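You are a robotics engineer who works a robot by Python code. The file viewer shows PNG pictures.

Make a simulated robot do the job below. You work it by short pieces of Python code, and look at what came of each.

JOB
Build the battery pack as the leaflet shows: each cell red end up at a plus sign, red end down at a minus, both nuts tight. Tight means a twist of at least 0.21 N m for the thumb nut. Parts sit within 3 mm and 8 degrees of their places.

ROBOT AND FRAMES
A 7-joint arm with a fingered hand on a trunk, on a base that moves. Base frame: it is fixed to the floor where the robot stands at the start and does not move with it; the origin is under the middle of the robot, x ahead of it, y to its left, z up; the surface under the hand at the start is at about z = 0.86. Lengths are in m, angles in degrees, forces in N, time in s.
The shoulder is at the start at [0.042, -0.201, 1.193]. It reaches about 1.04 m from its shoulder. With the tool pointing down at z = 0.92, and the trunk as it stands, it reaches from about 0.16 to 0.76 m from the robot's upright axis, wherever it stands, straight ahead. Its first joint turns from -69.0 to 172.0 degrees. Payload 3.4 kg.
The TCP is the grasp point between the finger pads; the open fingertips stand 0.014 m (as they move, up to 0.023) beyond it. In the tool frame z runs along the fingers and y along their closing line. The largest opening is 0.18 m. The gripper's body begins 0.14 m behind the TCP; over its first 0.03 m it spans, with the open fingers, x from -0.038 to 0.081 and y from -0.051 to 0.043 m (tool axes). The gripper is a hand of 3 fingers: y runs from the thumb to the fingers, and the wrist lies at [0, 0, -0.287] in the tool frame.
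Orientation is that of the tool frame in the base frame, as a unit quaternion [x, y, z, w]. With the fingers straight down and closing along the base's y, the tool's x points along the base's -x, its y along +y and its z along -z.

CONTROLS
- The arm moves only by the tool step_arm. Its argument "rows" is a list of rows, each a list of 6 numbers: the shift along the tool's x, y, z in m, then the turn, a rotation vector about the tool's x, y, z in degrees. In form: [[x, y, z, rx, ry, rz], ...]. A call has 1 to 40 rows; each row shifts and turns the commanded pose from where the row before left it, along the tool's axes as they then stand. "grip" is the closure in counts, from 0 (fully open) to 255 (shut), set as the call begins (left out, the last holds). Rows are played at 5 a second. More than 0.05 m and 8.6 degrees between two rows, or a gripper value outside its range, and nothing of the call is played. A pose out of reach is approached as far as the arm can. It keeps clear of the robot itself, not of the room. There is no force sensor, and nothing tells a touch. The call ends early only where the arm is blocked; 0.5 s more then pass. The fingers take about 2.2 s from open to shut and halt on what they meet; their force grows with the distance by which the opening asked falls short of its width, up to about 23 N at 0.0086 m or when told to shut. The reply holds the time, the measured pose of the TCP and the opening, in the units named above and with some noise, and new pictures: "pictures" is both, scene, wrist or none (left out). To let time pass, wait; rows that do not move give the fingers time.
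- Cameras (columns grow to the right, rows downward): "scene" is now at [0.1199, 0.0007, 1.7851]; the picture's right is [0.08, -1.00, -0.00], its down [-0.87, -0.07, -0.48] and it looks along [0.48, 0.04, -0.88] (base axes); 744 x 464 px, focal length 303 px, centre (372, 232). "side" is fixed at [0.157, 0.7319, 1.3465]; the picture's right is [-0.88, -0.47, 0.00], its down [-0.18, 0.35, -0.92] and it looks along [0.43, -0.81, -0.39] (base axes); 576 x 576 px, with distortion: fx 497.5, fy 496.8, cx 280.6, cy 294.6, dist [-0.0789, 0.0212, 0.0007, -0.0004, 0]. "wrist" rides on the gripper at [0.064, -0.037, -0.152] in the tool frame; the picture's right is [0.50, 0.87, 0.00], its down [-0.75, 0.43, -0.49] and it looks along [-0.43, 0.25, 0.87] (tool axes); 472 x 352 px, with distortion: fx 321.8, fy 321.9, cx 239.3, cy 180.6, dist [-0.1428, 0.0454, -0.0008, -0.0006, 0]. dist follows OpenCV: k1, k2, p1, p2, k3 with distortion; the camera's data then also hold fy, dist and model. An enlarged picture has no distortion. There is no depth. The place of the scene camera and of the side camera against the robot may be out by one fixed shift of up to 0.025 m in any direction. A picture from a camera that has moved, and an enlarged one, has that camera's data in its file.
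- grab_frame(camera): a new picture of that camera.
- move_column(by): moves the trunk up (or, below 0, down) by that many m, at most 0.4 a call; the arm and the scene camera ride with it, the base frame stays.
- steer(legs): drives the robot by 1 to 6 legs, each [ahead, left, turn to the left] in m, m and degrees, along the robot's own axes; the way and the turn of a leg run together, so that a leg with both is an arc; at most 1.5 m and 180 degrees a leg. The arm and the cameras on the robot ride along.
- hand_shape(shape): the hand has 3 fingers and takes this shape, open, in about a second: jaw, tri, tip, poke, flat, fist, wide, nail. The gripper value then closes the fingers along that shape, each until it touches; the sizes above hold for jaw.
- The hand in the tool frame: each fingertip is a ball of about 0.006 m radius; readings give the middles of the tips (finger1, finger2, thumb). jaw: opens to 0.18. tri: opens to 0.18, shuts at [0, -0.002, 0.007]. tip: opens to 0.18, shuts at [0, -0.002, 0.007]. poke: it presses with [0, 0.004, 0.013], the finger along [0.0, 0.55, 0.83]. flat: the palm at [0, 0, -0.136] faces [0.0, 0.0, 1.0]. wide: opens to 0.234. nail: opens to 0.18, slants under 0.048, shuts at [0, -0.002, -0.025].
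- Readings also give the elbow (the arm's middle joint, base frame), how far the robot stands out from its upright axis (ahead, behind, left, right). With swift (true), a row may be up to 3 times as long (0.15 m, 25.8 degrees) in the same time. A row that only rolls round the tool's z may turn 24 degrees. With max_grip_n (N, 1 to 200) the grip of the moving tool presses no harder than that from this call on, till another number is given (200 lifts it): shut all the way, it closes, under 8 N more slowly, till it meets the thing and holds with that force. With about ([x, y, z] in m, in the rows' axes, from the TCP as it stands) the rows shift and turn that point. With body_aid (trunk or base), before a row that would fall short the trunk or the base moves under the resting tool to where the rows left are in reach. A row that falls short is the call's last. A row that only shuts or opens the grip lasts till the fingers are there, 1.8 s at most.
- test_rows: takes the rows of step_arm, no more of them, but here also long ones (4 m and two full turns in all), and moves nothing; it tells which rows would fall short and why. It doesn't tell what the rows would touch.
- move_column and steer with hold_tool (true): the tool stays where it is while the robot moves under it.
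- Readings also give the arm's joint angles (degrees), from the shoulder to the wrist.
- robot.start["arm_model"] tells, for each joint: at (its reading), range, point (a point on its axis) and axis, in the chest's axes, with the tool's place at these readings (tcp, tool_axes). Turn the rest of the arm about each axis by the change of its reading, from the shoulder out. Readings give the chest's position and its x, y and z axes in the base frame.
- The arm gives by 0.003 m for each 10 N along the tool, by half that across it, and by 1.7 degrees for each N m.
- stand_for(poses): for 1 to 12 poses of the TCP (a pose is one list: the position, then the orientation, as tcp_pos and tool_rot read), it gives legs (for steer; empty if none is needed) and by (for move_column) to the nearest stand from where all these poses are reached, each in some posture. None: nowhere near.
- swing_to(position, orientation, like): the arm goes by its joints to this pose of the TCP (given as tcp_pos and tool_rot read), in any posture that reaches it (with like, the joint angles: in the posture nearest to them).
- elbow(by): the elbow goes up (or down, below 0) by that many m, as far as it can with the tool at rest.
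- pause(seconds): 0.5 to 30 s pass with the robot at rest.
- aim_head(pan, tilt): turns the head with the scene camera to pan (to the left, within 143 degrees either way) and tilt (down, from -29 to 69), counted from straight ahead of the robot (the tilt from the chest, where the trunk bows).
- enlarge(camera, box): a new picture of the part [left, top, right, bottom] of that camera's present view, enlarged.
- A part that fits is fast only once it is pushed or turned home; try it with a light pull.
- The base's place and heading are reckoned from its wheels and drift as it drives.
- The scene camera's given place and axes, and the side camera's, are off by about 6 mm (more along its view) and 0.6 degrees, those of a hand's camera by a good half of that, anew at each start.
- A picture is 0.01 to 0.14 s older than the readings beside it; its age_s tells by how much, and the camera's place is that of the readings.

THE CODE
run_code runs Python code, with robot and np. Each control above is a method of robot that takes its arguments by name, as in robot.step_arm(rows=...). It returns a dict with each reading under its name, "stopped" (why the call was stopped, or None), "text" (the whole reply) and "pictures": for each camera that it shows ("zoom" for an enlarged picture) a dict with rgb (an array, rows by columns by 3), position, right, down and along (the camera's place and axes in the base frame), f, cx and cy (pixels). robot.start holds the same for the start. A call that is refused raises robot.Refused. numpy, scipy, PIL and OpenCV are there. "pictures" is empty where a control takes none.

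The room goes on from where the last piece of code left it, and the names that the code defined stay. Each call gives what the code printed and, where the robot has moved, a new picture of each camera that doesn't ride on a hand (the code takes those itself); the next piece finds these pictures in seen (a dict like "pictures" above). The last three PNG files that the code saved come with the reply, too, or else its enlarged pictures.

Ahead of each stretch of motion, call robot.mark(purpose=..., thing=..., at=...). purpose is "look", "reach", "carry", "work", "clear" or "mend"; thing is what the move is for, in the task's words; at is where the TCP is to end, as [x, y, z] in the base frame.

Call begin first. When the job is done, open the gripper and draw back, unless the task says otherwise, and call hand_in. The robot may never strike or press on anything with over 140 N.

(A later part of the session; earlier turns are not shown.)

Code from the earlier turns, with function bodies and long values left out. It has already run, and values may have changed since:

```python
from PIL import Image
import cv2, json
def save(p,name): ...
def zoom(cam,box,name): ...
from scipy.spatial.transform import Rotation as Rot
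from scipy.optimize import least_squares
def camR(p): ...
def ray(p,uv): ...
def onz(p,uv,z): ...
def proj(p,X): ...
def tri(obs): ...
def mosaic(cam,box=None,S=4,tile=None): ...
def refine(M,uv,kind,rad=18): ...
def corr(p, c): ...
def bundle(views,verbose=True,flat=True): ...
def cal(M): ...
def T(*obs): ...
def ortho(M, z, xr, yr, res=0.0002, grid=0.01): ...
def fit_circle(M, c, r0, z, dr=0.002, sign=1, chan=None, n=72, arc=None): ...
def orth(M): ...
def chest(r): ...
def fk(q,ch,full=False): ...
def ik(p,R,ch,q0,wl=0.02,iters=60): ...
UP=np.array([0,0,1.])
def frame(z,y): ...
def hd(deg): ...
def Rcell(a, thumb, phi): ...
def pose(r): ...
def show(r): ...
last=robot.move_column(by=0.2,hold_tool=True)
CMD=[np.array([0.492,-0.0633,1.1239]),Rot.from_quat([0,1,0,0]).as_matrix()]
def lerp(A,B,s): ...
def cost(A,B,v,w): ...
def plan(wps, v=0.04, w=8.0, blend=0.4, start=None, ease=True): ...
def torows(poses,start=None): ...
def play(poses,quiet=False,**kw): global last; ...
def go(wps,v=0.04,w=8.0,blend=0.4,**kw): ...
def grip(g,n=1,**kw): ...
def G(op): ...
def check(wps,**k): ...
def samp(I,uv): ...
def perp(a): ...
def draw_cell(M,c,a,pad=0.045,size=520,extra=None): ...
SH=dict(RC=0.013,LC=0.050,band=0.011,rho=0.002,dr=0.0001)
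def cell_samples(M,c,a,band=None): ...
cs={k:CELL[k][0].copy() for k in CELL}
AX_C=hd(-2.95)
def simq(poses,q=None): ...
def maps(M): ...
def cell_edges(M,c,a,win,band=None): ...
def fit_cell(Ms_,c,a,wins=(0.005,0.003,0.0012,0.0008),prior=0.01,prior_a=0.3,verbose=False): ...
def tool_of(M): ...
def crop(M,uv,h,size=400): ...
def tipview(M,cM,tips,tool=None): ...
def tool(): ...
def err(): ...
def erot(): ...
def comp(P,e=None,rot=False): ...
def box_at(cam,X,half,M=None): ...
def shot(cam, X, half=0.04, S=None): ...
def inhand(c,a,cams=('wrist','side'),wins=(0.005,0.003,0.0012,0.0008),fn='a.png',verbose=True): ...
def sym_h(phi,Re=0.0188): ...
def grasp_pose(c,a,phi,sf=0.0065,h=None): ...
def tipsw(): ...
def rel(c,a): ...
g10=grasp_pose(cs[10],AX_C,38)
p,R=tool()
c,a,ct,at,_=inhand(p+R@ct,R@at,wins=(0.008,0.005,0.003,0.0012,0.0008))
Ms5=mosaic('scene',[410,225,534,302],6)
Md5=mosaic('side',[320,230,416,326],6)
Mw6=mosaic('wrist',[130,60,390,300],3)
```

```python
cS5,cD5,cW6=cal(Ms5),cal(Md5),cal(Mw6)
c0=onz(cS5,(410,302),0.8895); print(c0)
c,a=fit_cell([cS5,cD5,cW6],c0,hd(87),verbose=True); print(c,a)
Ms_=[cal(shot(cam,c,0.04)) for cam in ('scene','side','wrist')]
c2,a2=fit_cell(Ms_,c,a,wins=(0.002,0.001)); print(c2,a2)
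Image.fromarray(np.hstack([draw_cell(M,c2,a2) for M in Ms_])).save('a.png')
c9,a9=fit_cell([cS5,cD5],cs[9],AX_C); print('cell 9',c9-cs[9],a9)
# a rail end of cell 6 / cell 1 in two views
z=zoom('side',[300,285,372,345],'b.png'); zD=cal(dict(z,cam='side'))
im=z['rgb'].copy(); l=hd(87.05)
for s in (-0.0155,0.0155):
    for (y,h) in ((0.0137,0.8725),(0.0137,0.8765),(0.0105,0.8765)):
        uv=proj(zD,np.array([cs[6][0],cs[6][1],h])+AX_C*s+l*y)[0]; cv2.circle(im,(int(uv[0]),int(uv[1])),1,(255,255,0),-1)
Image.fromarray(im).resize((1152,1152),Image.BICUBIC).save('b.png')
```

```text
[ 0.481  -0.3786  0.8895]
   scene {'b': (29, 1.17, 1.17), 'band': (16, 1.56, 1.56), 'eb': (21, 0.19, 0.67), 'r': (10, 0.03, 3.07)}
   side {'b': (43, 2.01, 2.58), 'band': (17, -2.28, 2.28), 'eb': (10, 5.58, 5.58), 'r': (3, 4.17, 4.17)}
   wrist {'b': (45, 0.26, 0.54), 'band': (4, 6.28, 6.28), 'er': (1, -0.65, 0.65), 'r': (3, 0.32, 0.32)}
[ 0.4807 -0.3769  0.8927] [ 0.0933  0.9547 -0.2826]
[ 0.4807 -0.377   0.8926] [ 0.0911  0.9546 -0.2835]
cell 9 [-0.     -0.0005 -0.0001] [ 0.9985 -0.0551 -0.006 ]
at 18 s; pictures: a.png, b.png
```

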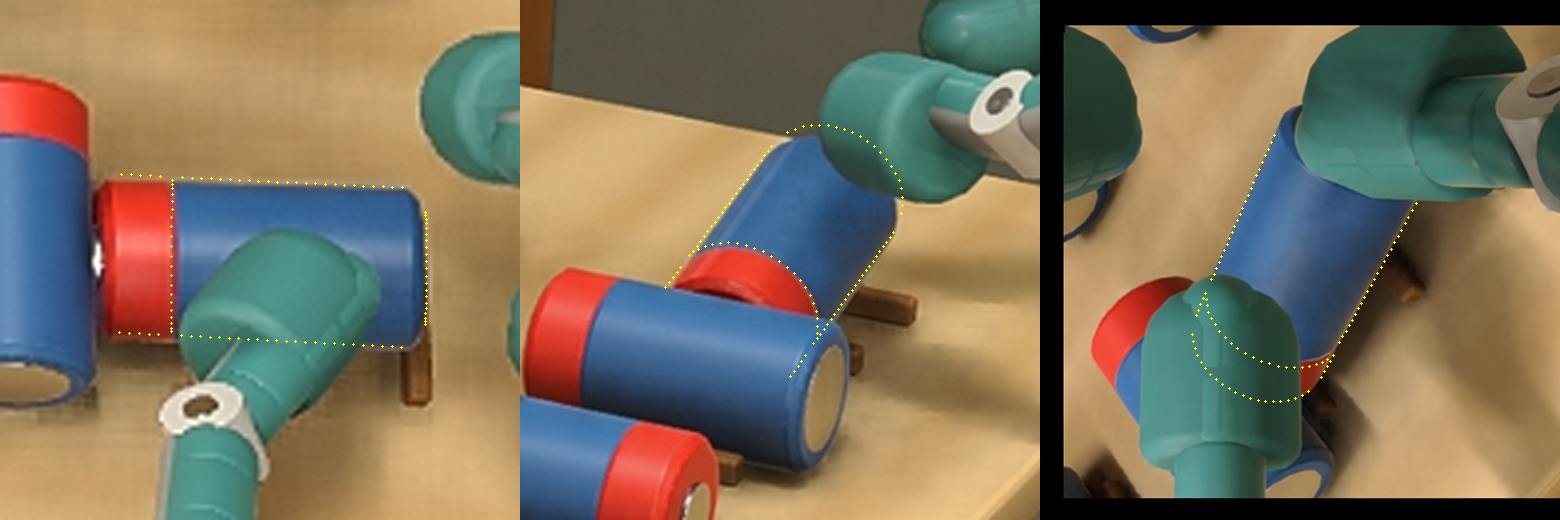

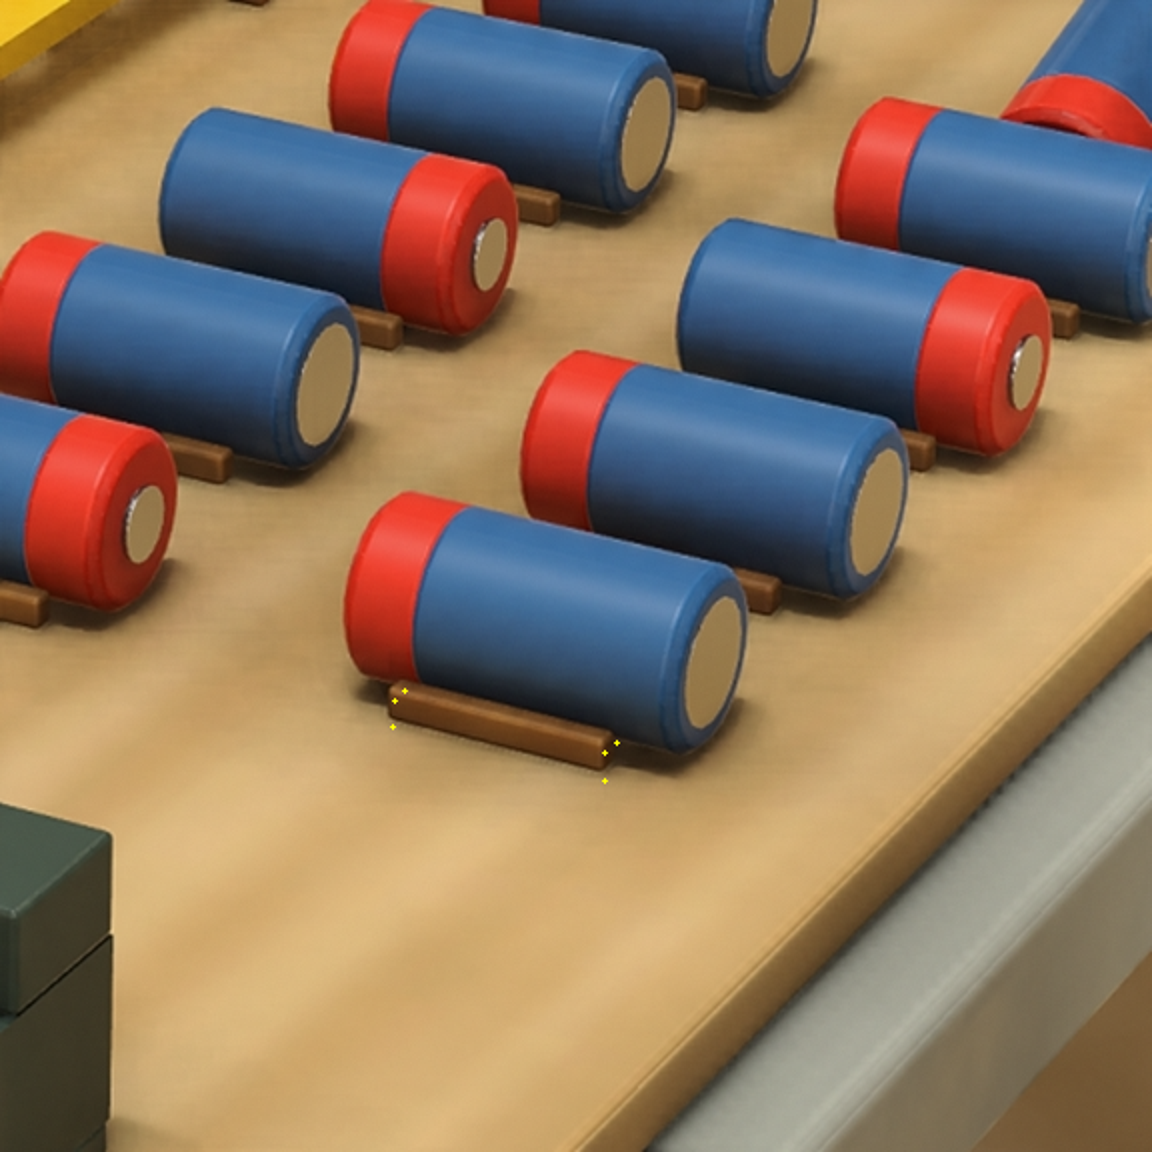

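```python
cx,ax=fit_cell(Ms_,[0.4807,-0.3775,0.8905],[0.07,0.98,-0.17],wins=(0.0012,0.0008),prior_a=0.01,verbose=True); print(cx,ax)
def Egrasp(c,a,h=0.002):
    # a: from the end the thumb takes towards the other end
    R=frame(-UP,a); R=frame(np.cross(R[:,0],a),a)
    return c-R@np.array([0,0.010,0.0075-h]),R
gE=Egrasp(cx,ax); print(gE)
preE=(gE[0]-0.04*gE[1][:,2],gE[1])
m=lerp(tuple(CMD),preE,0.5); m=(m[0]+[0,0,0.02],m[1])
ps=plan([m,comp(preE)]); print(np.round(simq(ps))[[0,len(ps)//2,-1]])
robot.mark(purpose='mend',thing='first cell, lying crosswise',at=gE[0].tolist())
play(ps,grip=G(0.046)); print(last['fingertips'],tool()[0]-preE[0])
cx,ax,ct,at,_=inhand(cx,ax,cams=('wrist','side','scene'),wins=(0.003,0.0012,0.0008))
```

```text
scene {'b': (30, 0.88, 0.95), 'band': (16, 0.43, 0.43), 'eb': (21, 0.36, 0.64), 'r': (10, 0.21, 1.4)}
   side {'b': (43, -0.2, 0.22), 'band': (16, -0.59, 0.59), 'eb': (14, -0.59, 0.85), 'r': (3, 0.39, 0.39)}
   wrist {'b': (45, -5.87, 5.87), 'band': (3, 5.67, 5.67), 'er': (1, 3.4, 3.4), 'r': (3, 5.11, 5.11)}
[ 0.4811 -0.3771  0.8908] [ 0.0481  0.9725 -0.2278]
(array([ 0.4807, -0.3856,  0.8985]), array([[-0.9988,  0.0481, -0.0113],
       [ 0.0494,  0.9725, -0.2275],
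       [ 0.    , -0.2278, -0.9737]]))
[[ 21.  85. -81. 122. -30. -45. -62.   0.]
 [ 34.  69. -70. 130.  25. -85. -58.   0.]
 [ 42.  59. -61. 114.  56. -98. -38.   0.]]
t 21.0 rows 14 tcp [ 0.4774 -0.3764  0.9353] err mm [-0.5  1.  -1.3] deg [0.07 0.15 0.16] open 0.0453 q [41.7, 59.1, -60.5, 115.1, 55.4, -98.1, -37.4]
[[0.0259, 0.0148, 0.008], [-0.0262, 0.0147, 0.0078], [0.0003, -0.0284, 0.0061]] [-0.0012  0.     -0.0014]
   wrist {'b': (48, -1.05, 1.16), 'band': (17, 0.02, 0.35), 'er': (4, 0.24, 1.75), 'r': (5, -3.81, 3.81)}
   side {'b': (39, -2.73, 4.59), 'band': (16, 0.06, 2.06), 'eb': (21, -1.47, 1.94), 'r': (2, 6.21, 6.21)}
   scene {'b': (29, -1.45, 3.66), 'eb': (21, 0.63, 1.05), 'r': (5, 4.27, 4.27)}
cell world [ 0.4822 -0.377   0.8908] [ 0.0432  0.9764 -0.2114] | tool [-2.3924  9.8553 44.1103] [ 0.0047  0.9999 -0.0155] phi 89.1
at 21 s; pictures: scene, side, a.png
```

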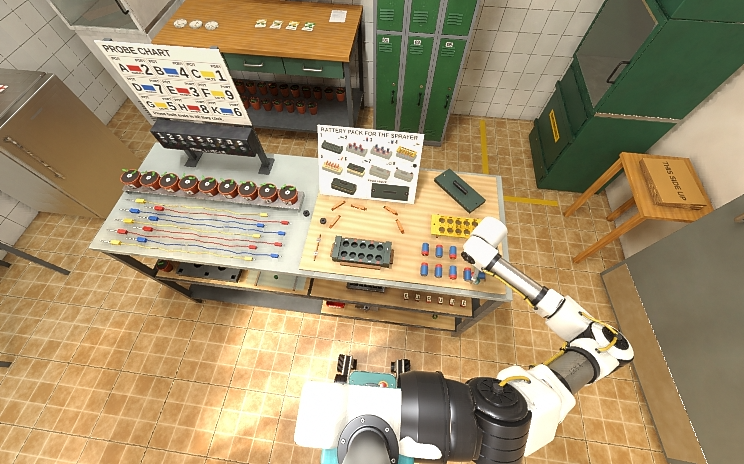

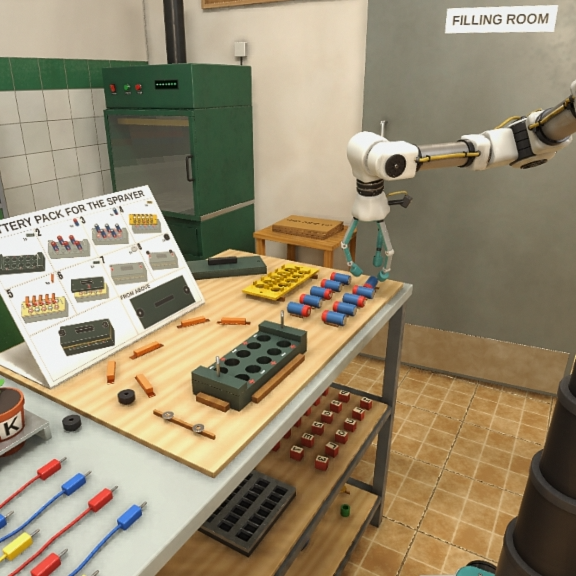

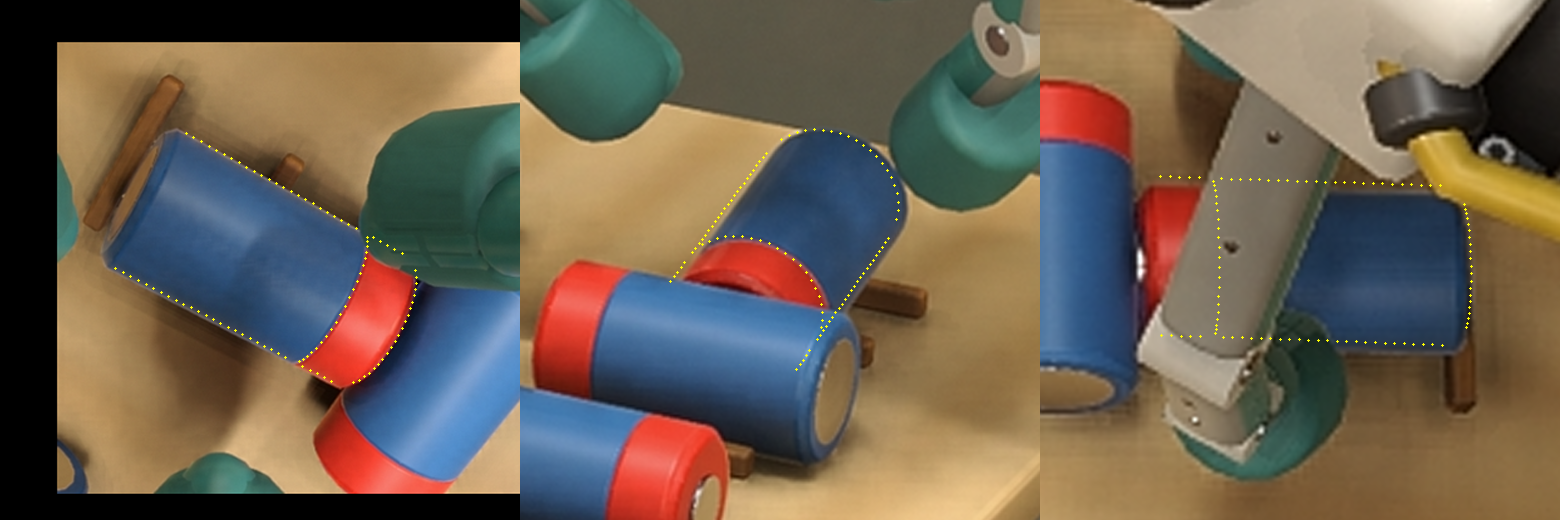

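```python
def relocate(c,a,cam_half=0.035,wins=(0.004,0.002,0.001)):
    # true tool pose, from how a cell of known place shows in the wrist picture
    M=shot('wrist',c,cam_half); cM=cal(M); old=SH['RC']; SH['RC']=0.01285
    c2,a2=fit_cell([cM],c,a,wins=wins,prior=0.002,prior_a=0.003); SH['RC']=old
    d=c2-c; v=c-cM['position']; v/=np.linalg.norm(v); dd=d@v; d=d-v*dd*0.6
    p,R=tool_of(M); print('relocate: shift',np.round(-d*1000,1),'depth',round(dd*1000,1),'true-cmd',np.round((p-d-CMD[0])*1000,1))
    return p-d,R
cx,ax=fit_cell(_[1:],cx,ax,wins=(0.002,0.001),prior_a=0.01); print(cx,ax)
p,R=relocate(cx,ax); E_=p-CMD[0]
gE=Egrasp(cx,ax,h=0.002)
go([(gE[0]-E_,gE[1])],v=0.015)
grip(255,max_grip_n=8); print(last['fingertips'])
c,a,ct,at,_=inhand(cx,ax,cams=('wrist','side'),wins=(0.004,0.002,0.0008))
```

```text
[ 0.4808 -0.3768  0.8908] [ 0.0449  0.9721 -0.2302]
relocate: shift [-1.2  0.6 -1.6] depth -2.8 true-cmd [ 0.7  1.6 -2.2]
t 22.2 rows 4 tcp [ 0.4774 -0.3866  0.9017] err mm [-2.3  0.3  1.1] deg [ 0.21  0.15 -0.03] open 0.0453 q [39.3, 58.7, -61.8, 111.7, 52.7, -93.9, -38.8]
t 23.6 rows 1 tcp [ 0.4774 -0.3867  0.902 ] err mm [-2.3  0.2  1.4] deg [ 0.21  0.15 -0.03] open 0.0249 q [39.3, 58.7, -61.8, 111.7, 52.6, -93.9, -38.8]
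[[0.0155, 0.0075, 0.0068], [-0.017, 0.0078, 0.007], [0.0001, -0.0169, 0.0062]]
   wrist {'b': (33, -0.44, 0.72), 'band': (19, 0.04, 0.32), 'er': (4, -1.03, 1.03), 'r': (10, -0.31, 0.31)}
   side {'b': (38, 1.12, 1.77), 'band': (18, -0.61, 1.43), 'eb': (20, -0.05, 0.44), 'r': (3, 0.78, 0.78)}
cell world [ 0.4789 -0.3764  0.8914] [ 0.0515  0.9732 -0.2242] | tool [ 0.5064 11.76    7.6834] [-0.0071  1.     -0.0054] phi 89.7
at 24 s; pictures: scene, side, a.png
```

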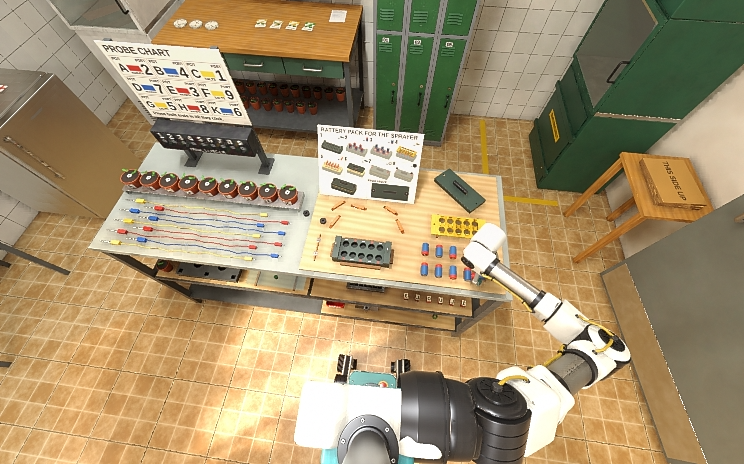

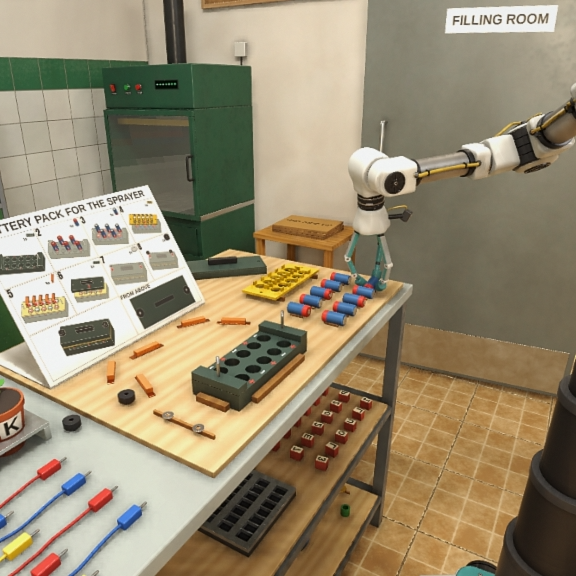

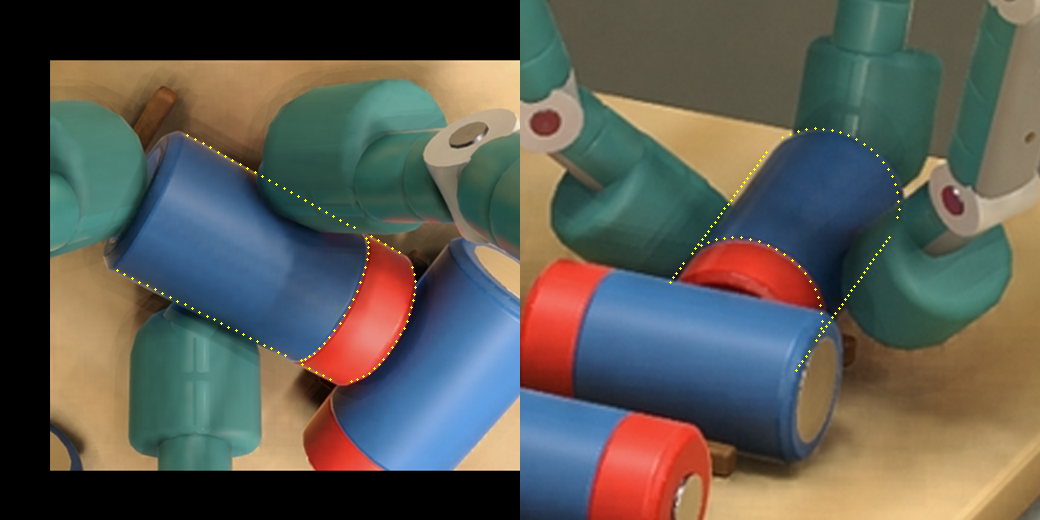

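```python
M=shot('wrist',c,0.035); Image.fromarray(tipview(M,cal(M),last['fingertips'])).save('b.png')
Rl=frame(-UP,hd(87))
go([(CMD[0]+[0,-0.010,0.018],lerp(tuple(CMD),(CMD[0],Rl),0.7)[1])],v=0.008); print(last['fingertips'])
p,R=tool(); c,a,ct,at,_=inhand(p+R@ct,R@at,cams=('wrist','side'),wins=(0.004,0.002,0.0008))
```

```text
t 24.9 rows 4 tcp [ 0.4802 -0.3958  0.9199] err mm [0.5 1.1 1.3] deg [-0.14 -0.08  0.26] open 0.0254 q [38.4, 64.3, -56.6, 111.8, 62.5, -87.1, -44.6]
[[0.0159, 0.0094, 0.0069], [-0.0174, 0.0095, 0.0063], [-0.0002, -0.0161, 0.0055]]
   wrist {'b': (34, -0.27, 0.37), 'band': (20, -0.02, 0.23), 'er': (7, 0.32, 1.03), 'r': (9, -0.39, 0.41)}
   side {'b': (29, 1.95, 6.46), 'band': (18, -0.01, 3.66), 'eb': (18, -0.1, 0.77), 'r': (10, -2.36, 4.14)}
cell world [ 0.4818 -0.3833  0.9099] [ 0.0439  0.9909 -0.1269] | tool [ 0.0029 13.1132  9.2716] [0.0035 0.9986 0.0535] phi -86.9
at 25 s; pictures: scene, side, b.png, a.png
```

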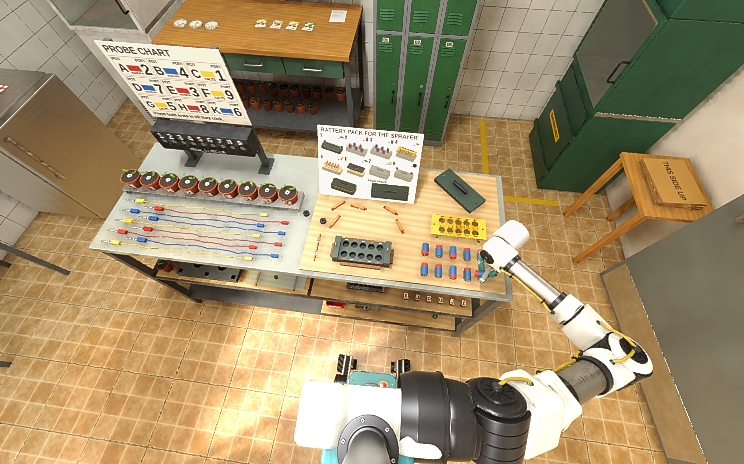

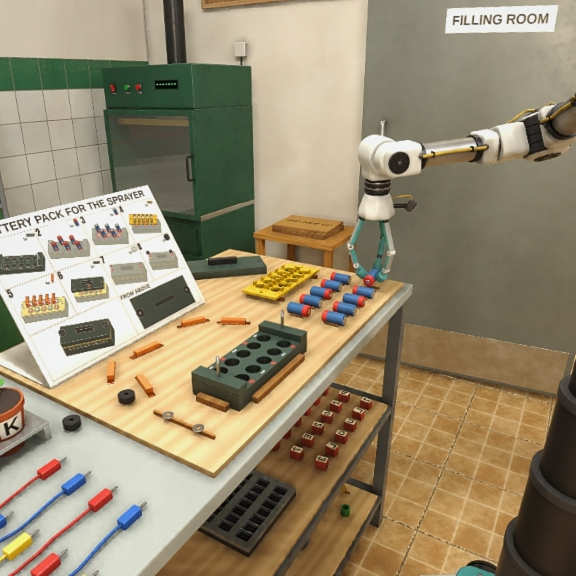

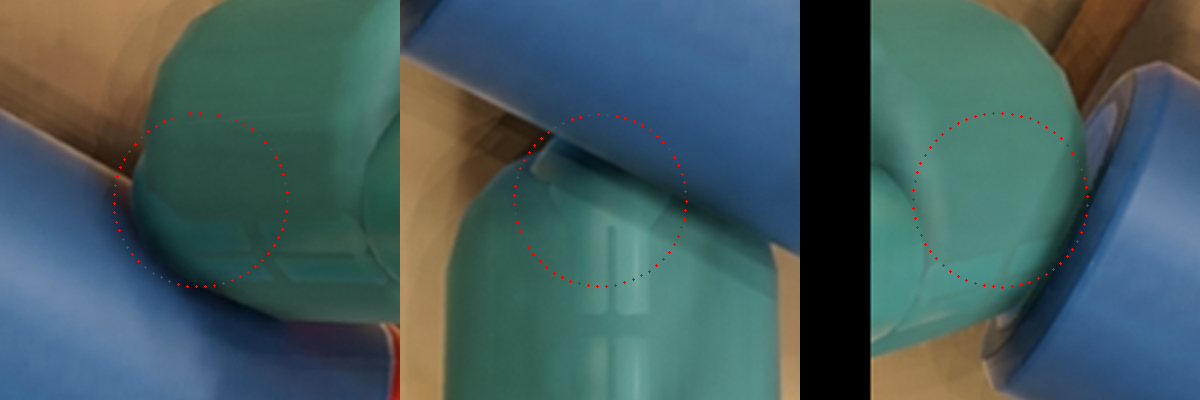

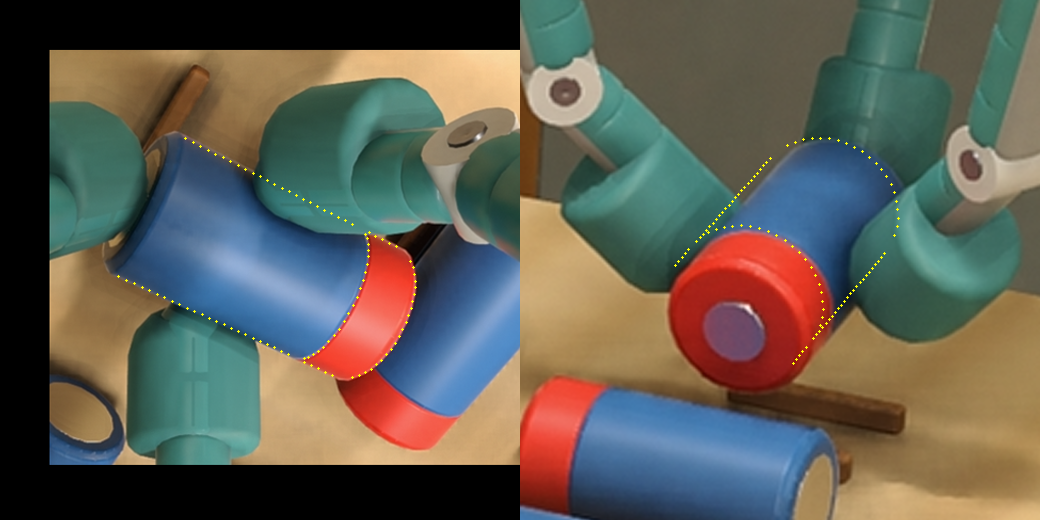

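```python
def fit_multi(Ms_,c,a,wins=(0.004,0.002,0.001,0.0008),sig=0.0012,verbose=True):
    # as fit_cell, but the wrist camera may shift a little (noise of its given place)
    c=np.array(c,float); a=np.array(a,float); a/=np.linalg.norm(a); c0,a0=c.copy(),a.copy(); d=np.zeros(3)
    for M in Ms_: maps(M)
    def mv(M,d):
        if M['cam']!='wrist': return M
        q=dict(M); q['position']=M['position']+d; return q
    def RCof(M): SH['RC']=0.01285 if M['cam']=='wrist' else 0.01273
    for win in wins:
        Es=[]
        for M in Ms_: RCof(M); Es.append(cell_edges(mv(M,d),c,a,win))
        u,v=perp(a)
        def un(x):
            aa=a+u*x[3]+v*x[4]; return c+x[:3],aa/np.linalg.norm(aa),d+x[5:8]
        def res(x):
            cc,aa,dd=un(x); r=[]
            for M,(E,ppm) in zip(Ms_,Es):
                if not E: r.append(np.zeros(0)); continue
                RCof(M); M=mv(M,dd); S=cell_samples(M,cc,aa); q=proj(M,np.array([S[e[0]][0] for e in E])); k=np.linalg.norm(cc-M['position'])*ppm/M['f']
                r.append(((q-np.array([e[1] for e in E]))*np.array([e[2] for e in E])).sum(1)*k/max(0.6,ppm*0.00015)*np.array([e[3] for e in E]))
            return r
        fs=max(1,win/0.0012)
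        def full(x):
            r=np.concatenate(res(x)); cc,aa,dd=un(x); return np.concatenate([0.4*np.sign(r)*fs*np.sqrt(np.log1p((r/fs)**2)),(cc-c0)/0.01,(aa-a0)/0.3,dd/sig])
        s=least_squares(full,np.zeros(8),x_scale=[1e-3]*3+[0.03]*2+[1e-3]*3,max_nfev=25); rr=res(s.x); c,a,d=un(s.x)
    SH['RC']=0.01273
    if verbose:
        for M,(E,ppm),r in zip(Ms_,Es,rr):
            kinds=np.array([e[4] for e in E]); print('  ',M['cam'],{str(k):(int((kinds==k).sum()),round(float(np.median(np.abs(r[kinds==k]))),2)) for k in sorted(set(kinds))})
    return c,a,d,[mv(M,d) for M in Ms_]
def inhand(c,a,cams=('wrist','side','scene'),wins=(0.005,0.003,0.0012,0.0008),fn='a.png',verbose=True):
    global PT_TOOL
    Ms_=[shot(cam,c,0.035) for cam in cams]
    c,a,d,cs_=fit_multi([cal(M) for M in Ms_],c,a,wins=wins,verbose=verbose)
    if fn: Image.fromarray(np.hstack([draw_cell(M,c,a) for M in cs_])).save(fn)
    p,R=tool_of(Ms_[0]); p=p+d; PT_TOOL=(p,R); ct,at=R.T@(c-p),R.T@a
    print('cell world',c,a,'| tool',np.round(ct*1000,1),at,'phi',round(np.degrees(np.arctan2(-at[1]*np.sign(at[2]),abs(at[2]))),1),'| cam shift',np.round(d*1000,1),'true-cmd',np.round((p-CMD[0])*1000,1))
    return c,a,ct,at,cs_
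c,a,ct,at,_=inhand(c,a)
c10=cs[10]-0.008*AX_C; c10[2]=0.8866
Rv=frame(-UP,-AX_C); pv=c10-Rv@ct; E_=PT_TOOL[0]-CMD[0]
ps=plan([(pv-E_+[0,-0.003,0.024],lerp((pv,CMD[1]),(pv,Rv),0.6)[1]),(pv-E_+[0,0,0.012],Rv)],w=8.5); print(np.round(simq(ps))[[0,-1]])
robot.mark(purpose='mend',thing='first cell, back into its cradle',at=pv.tolist())
play(ps); p,R=tool(); c,a,ct,at,_=inhand(p+R@ct,R@at)
```

```text
wrist {'b': (34, 0.4), 'band': (19, 0.29), 'er': (7, 2.83), 'r': (9, 0.25)}
   side {'b': (28, 0.27), 'band': (19, 0.16), 'eb': (17, 0.26), 'r': (10, 0.25)}
   scene {'b': (29, 0.5), 'band': (19, 0.27), 'eb': (10, 0.22), 'r': (10, 0.7)}
cell world [ 0.4803 -0.3844  0.909 ] [ 0.0477  0.9885 -0.1436] | tool [ 0.  13.   9.2] [-0.0004  0.9975  0.0703] phi -86.0 | cam shift [-1.5 -1.  -0.9] true-cmd [0.  0.2 0.6]
[[  39.   64.  -57.  110.   63.  -86.  -50.    0.]
 [  46.   66.  -66.  107.   68.  -79. -137.    0.]]
t 27.7 rows 12 tcp [ 0.4845 -0.3917  0.9095] err mm [-2.3  1.9  2.3] deg [ 0.16 -0.    0.2 ] open 0.0251 q [44.4, 66.2, -64.2, 109.3, 67.9, -80.1, -136.3]
   wrist {'b': (34, 0.15), 'band': (16, 0.4), 'er': (20, 0.24), 'r': (9, 0.3)}
   side {'b': (21, 0.18), 'band': (19, 0.14), 'eb': (21, 0.45), 'r': (10, 0.19)}
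   scene {'b': (45, 0.25), 'band': (19, 0.09), 'eb': (21, 0.78), 'r': (10, 0.52)}
cell world [ 0.4722 -0.391   0.8995] [-0.9963  0.0496 -0.0704] | tool [-0.3 14.2 10.1] [-0.0025  0.9975  0.071 ] phi -85.9 | cam shift [-1.1 -0.4 -0.1] true-cmd [-0.4  1.6  2.4]
at 28 s; pictures: scene, side, a.png
```

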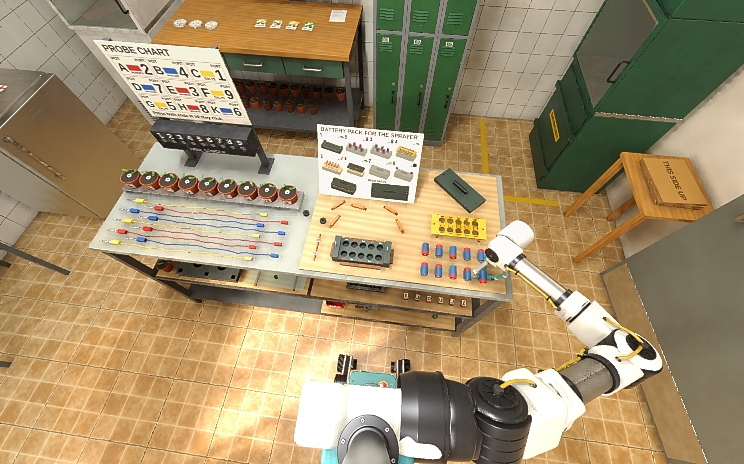

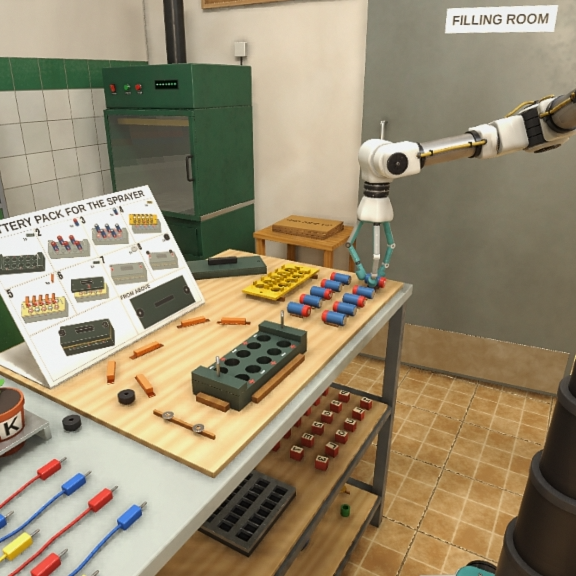

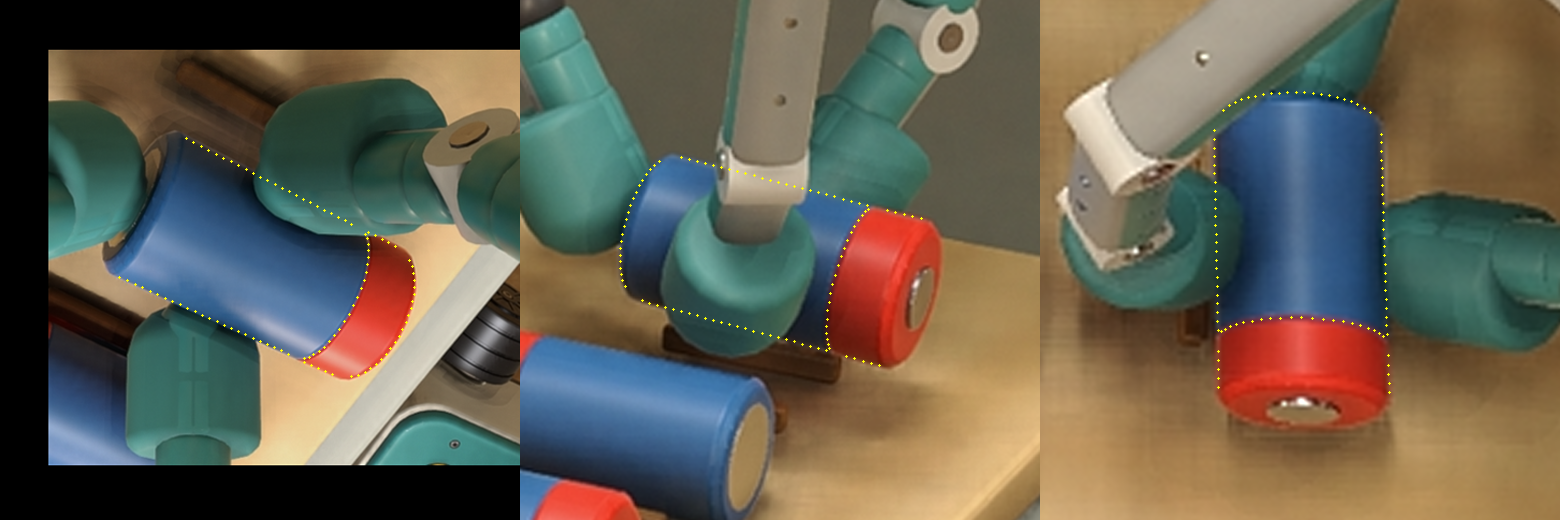

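```python
def align(u,v):
    ax=np.cross(u,v); s=np.linalg.norm(ax); return np.eye(3) if s<1e-9 else Rot.from_rotvec(ax/s*np.arctan2(s,u@v)).as_matrix()
def move_held(c,a,c2,a2):
    # commanded pose that takes the held thing from (c,a) to (c2,a2)
    D=align(a,a2); return (np.array(c2)+D@(CMD[0]-c),D@CMD[1])
go([move_held(c,a,c10+[0,0,0.0002],-AX_C)],v=0.008)
grip(G(0.04),max_grip_n=200)
Ms_=[cal(shot(cam,c10,0.04)) for cam in ('scene','side')]
c10,a10=fit_cell(Ms_,c10,-AX_C,wins=(0.003,0.001),prior_a=0.01); print(c10,a10)
def grasp_pose(c,a,phi,sf=0.0065,h=0.0055):
    R=Rcell(a,UP,phi); F=c-a*0.0245+a*sf-UP*h
    rf=np.sqrt(0.0175**2-h**2)/0.866
    return F-R@np.array([0,0.5*rf,0.007]),R
g10=grasp_pose(c10,AX_C,40,sf=0.011,h=0.006); pre=(g10[0]-0.025*g10[1][:,2],g10[1]); E0=np.array([0.002,0.0015,0.0012])
up=(CMD[0]+[-0.012,0,0.03],lerp(tuple(CMD),pre,0.3)[1])
robot.mark(purpose='reach',thing='first cell (red end up)',at=g10[0].tolist())
go([up+(0.02,),(pre[0]-E0,pre[1])]); print(last['fingertips'])
c,a,ct,at,_=inhand(c10,-AX_C,wins=(0.003,0.0012,0.0008))
```

```text
t 28.6 rows 2 tcp [ 0.4899 -0.3927  0.8948] err mm [0.9 2.7 1.3] deg [-0.09  0.34  0.05] open 0.0251 q [45.9, 62.4, -64.8, 103.3, 70.3, -83.5, -138.8]
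t 29.9 rows 1 tcp [ 0.4899 -0.3926  0.8951] err mm [0.9 2.8 1.6] deg [-0.09  0.34  0.05] open 0.0384 q [46.0, 62.4, -64.8, 103.4, 70.2, -83.5, -138.8]
[ 0.4752 -0.393   0.8859] [-0.9986  0.0535 -0.0012]
t 32.5 rows 8 tcp [ 0.4403 -0.3916  0.9089] err mm [-1.   1.3  2.4] deg [-0.18  0.24  0.09] open 0.0391 q [8.0, 84.4, -71.5, 119.6, -35.8, -42.9, -61.5]
[[0.0228, 0.013, 0.0081], [-0.0222, 0.0125, 0.0085], [-0.0006, -0.0266, 0.0063]]
   wrist {'b': (20, 0.26), 'band': (18, 0.21), 'eb': (18, 0.51), 'r': (10, 0.1)}
   side {'b': (31, 0.15), 'band': (18, 0.42), 'eb': (17, 0.17), 'r': (7, 0.25)}
   scene {'b': (31, 0.25), 'band': (17, 0.38), 'eb': (21, 0.43), 'r': (10, 0.41)}
cell world [ 0.4752 -0.393   0.8859] [-0.9988  0.0498 -0.0018] | tool [-0.  -4.  39.1] [ 0.0004  0.6476 -0.762 ] phi 40.4 | cam shift [-0.2  0.5 -0.5] true-cmd [1.5 1.7 1.6]
at 33 s; pictures: scene, side, a.png
```

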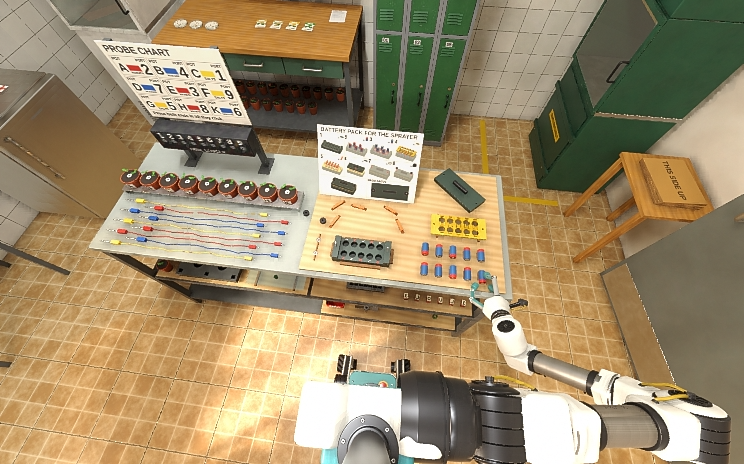

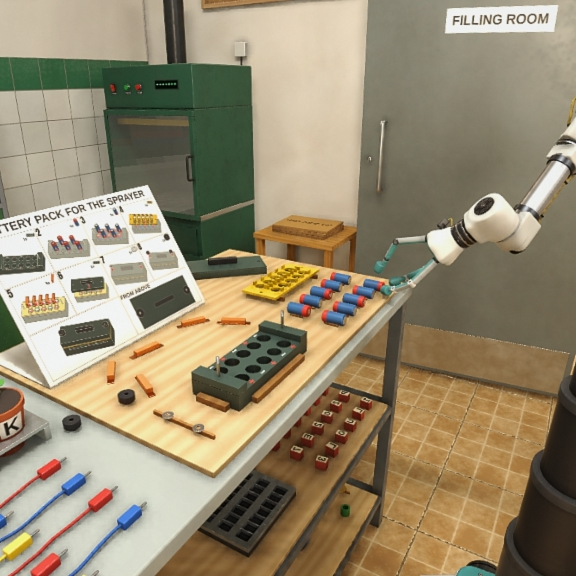

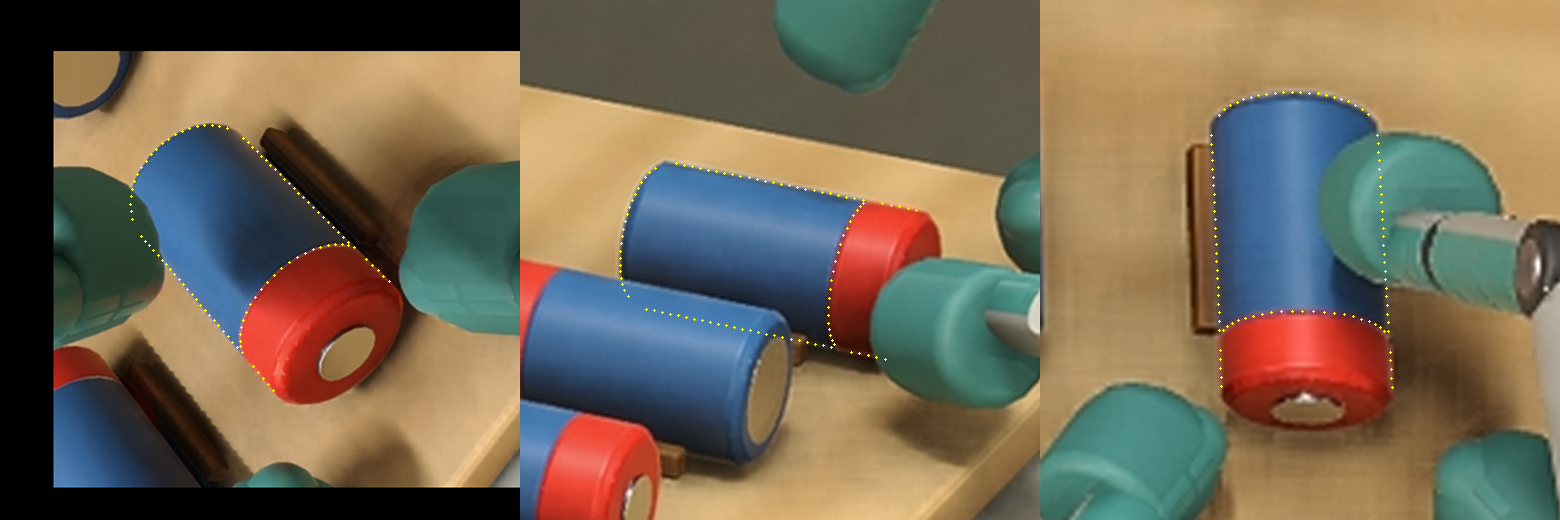

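```python
def rel(c,a,T0=None):
    p,R=PT_TOOL if T0 is None else T0
    T_=p+np.array(last['fingertips'])@R.T-c; l=np.cross(UP,a); l/=np.linalg.norm(l); u=np.cross(a,l)
    o=np.stack([T_@a+0.0245,T_@l,T_@u],1); return np.round(np.c_[o,np.hypot(o[:,1],o[:,2])]*1000,1)
E_=PT_TOOL[0]-CMD[0]
g10=grasp_pose(c10,AX_C,40,sf=0.011,h=0.0055)
go([(g10[0]-E_,g10[1])],v=0.012,grip=G(0.035)); print(last['fingertips'])
c,a,ct,at,_=inhand(c10,-AX_C,wins=(0.003,0.0012,0.0008),verbose=False,fn=None); print(rel(c,-a))
grip(255,max_grip_n=8); print(last['fingertips'])
c,a,ct,at,_=inhand(c10,-AX_C); print(rel(c,-a))
```

```text
t 33.7 rows 4 tcp [ 0.4597 -0.3914  0.8921] err mm [-1.3  2.6  1.5] deg [-0.26  0.11  0.05] open 0.0343 q [9.4, 80.8, -70.8, 115.9, -34.0, -41.3, -63.9]
[[0.021, 0.0118, 0.0066], [-0.0206, 0.0107, 0.007], [0.0006, -0.0237, 0.0082]]
cell world [ 0.4753 -0.3931  0.8858] [-0.9988  0.0497  0.0014] | tool [ 1.3 -3.6 13.7] [ 0.0001  0.6448 -0.7643] phi 40.2 | cam shift [0.1 0.2 0.7] true-cmd [1.6 2.9 1.2]
[[  9.2 -19.7  -7.2  21. ]
 [ 10.2  21.9  -6.7  22.9]
 [ 33.3   0.8  18.9  18.9]]
t 34.7 rows 1 tcp [ 0.4613 -0.3915  0.8918] err mm [0.3 2.5 1.2] deg [-0.22  0.14 -0.02] open 0.0273 q [9.4, 80.7, -70.8, 115.7, -34.1, -41.3, -63.8]
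[[0.0177, 0.0102, 0.0065], [-0.0158, 0.009, 0.0072], [0.0, -0.0183, 0.0074]]
   wrist {'b': (27, 0.64), 'band': (19, 0.22), 'eb': (11, 0.34), 'r': (10, 0.45)}
   side {'b': (26, 0.75), 'band': (12, 0.32), 'eb': (17, 0.19), 'r': (5, 0.06)}
   scene {'b': (33, 0.26), 'band': (19, 0.52), 'eb': (12, 0.43), 'r': (10, 0.14)}
cell world [ 0.4749 -0.3934  0.8858] [-0.9987  0.0516 -0.0008] | tool [ 0.8 -3.3 13.6] [-0.0001  0.6461 -0.7632] phi 40.3 | cam shift [-0.3  0.5 -1.4] true-cmd [1.4 2.2 1.4]
[[ 10.3 -16.9  -5.7  17.8]
 [ 11.6  16.6  -5.3  17.4]
 [ 29.4   0.9  15.5  15.5]]
at 35 s; pictures: scene, side, a.png
```

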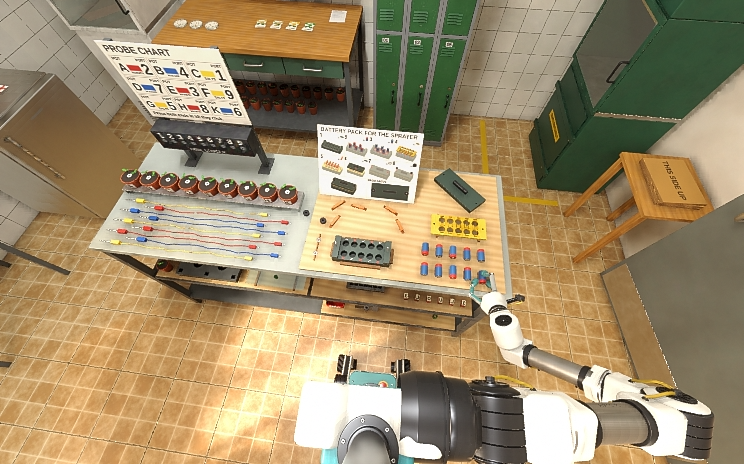

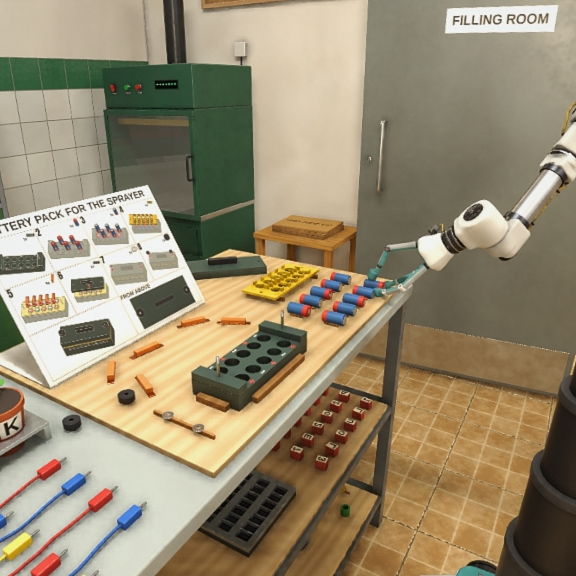

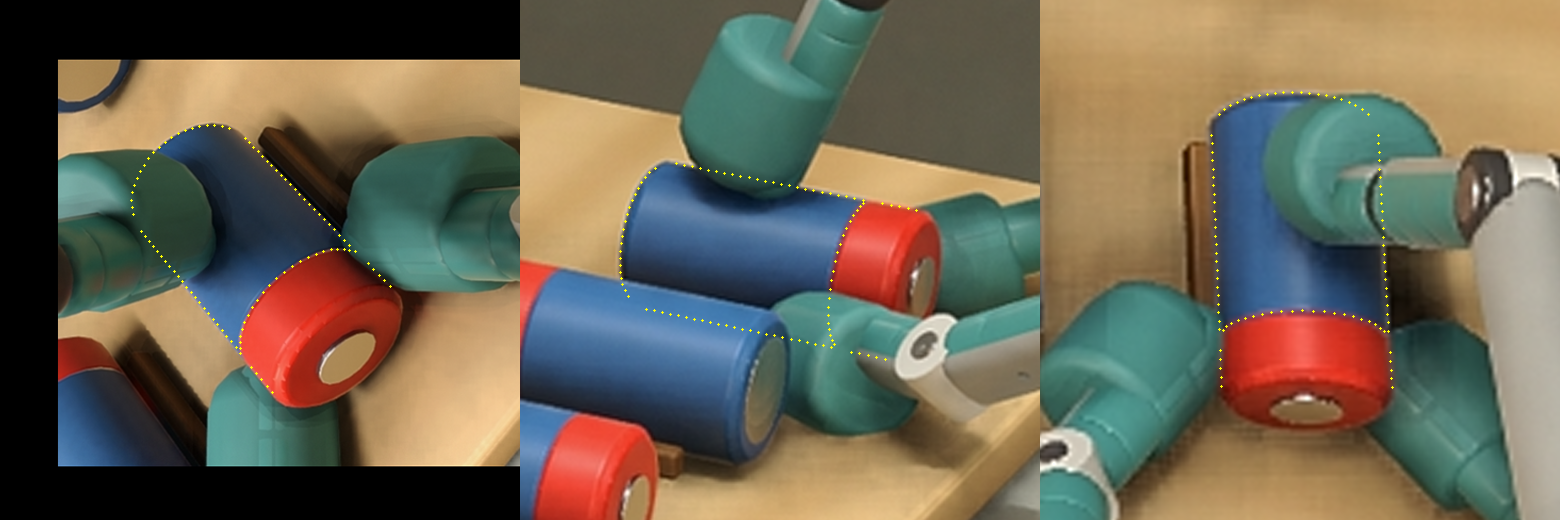

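```python
robot.mark(purpose='carry',thing='first cell (red end up)',at=[0.52,0.007,0.93])
go([(CMD[0]+[0,0,0.012],CMD[1])],v=0.006); print(last['fingertips'])
Ms_=[shot(cam,c+[0,0,0.008],0.04) for cam in ('wrist','side','scene')]
Image.fromarray(np.hstack([draw_cell(cal(M),c+[0,0,0.012],a) for M in Ms_])).save('b.png')
```

```text
t 36.1 rows 4 tcp [ 0.461  -0.3933  0.904 ] err mm [-0.   0.7  1.4] deg [-0.18  0.24  0.09] open 0.0256 q [9.7, 82.2, -70.5, 117.5, -32.6, -41.4, -64.6]
[[0.0165, 0.0084, 0.0068], [-0.016, 0.0076, 0.0061], [0.0006, -0.0158, 0.0061]]
at 36 s; pictures: scene, side, b.png
```

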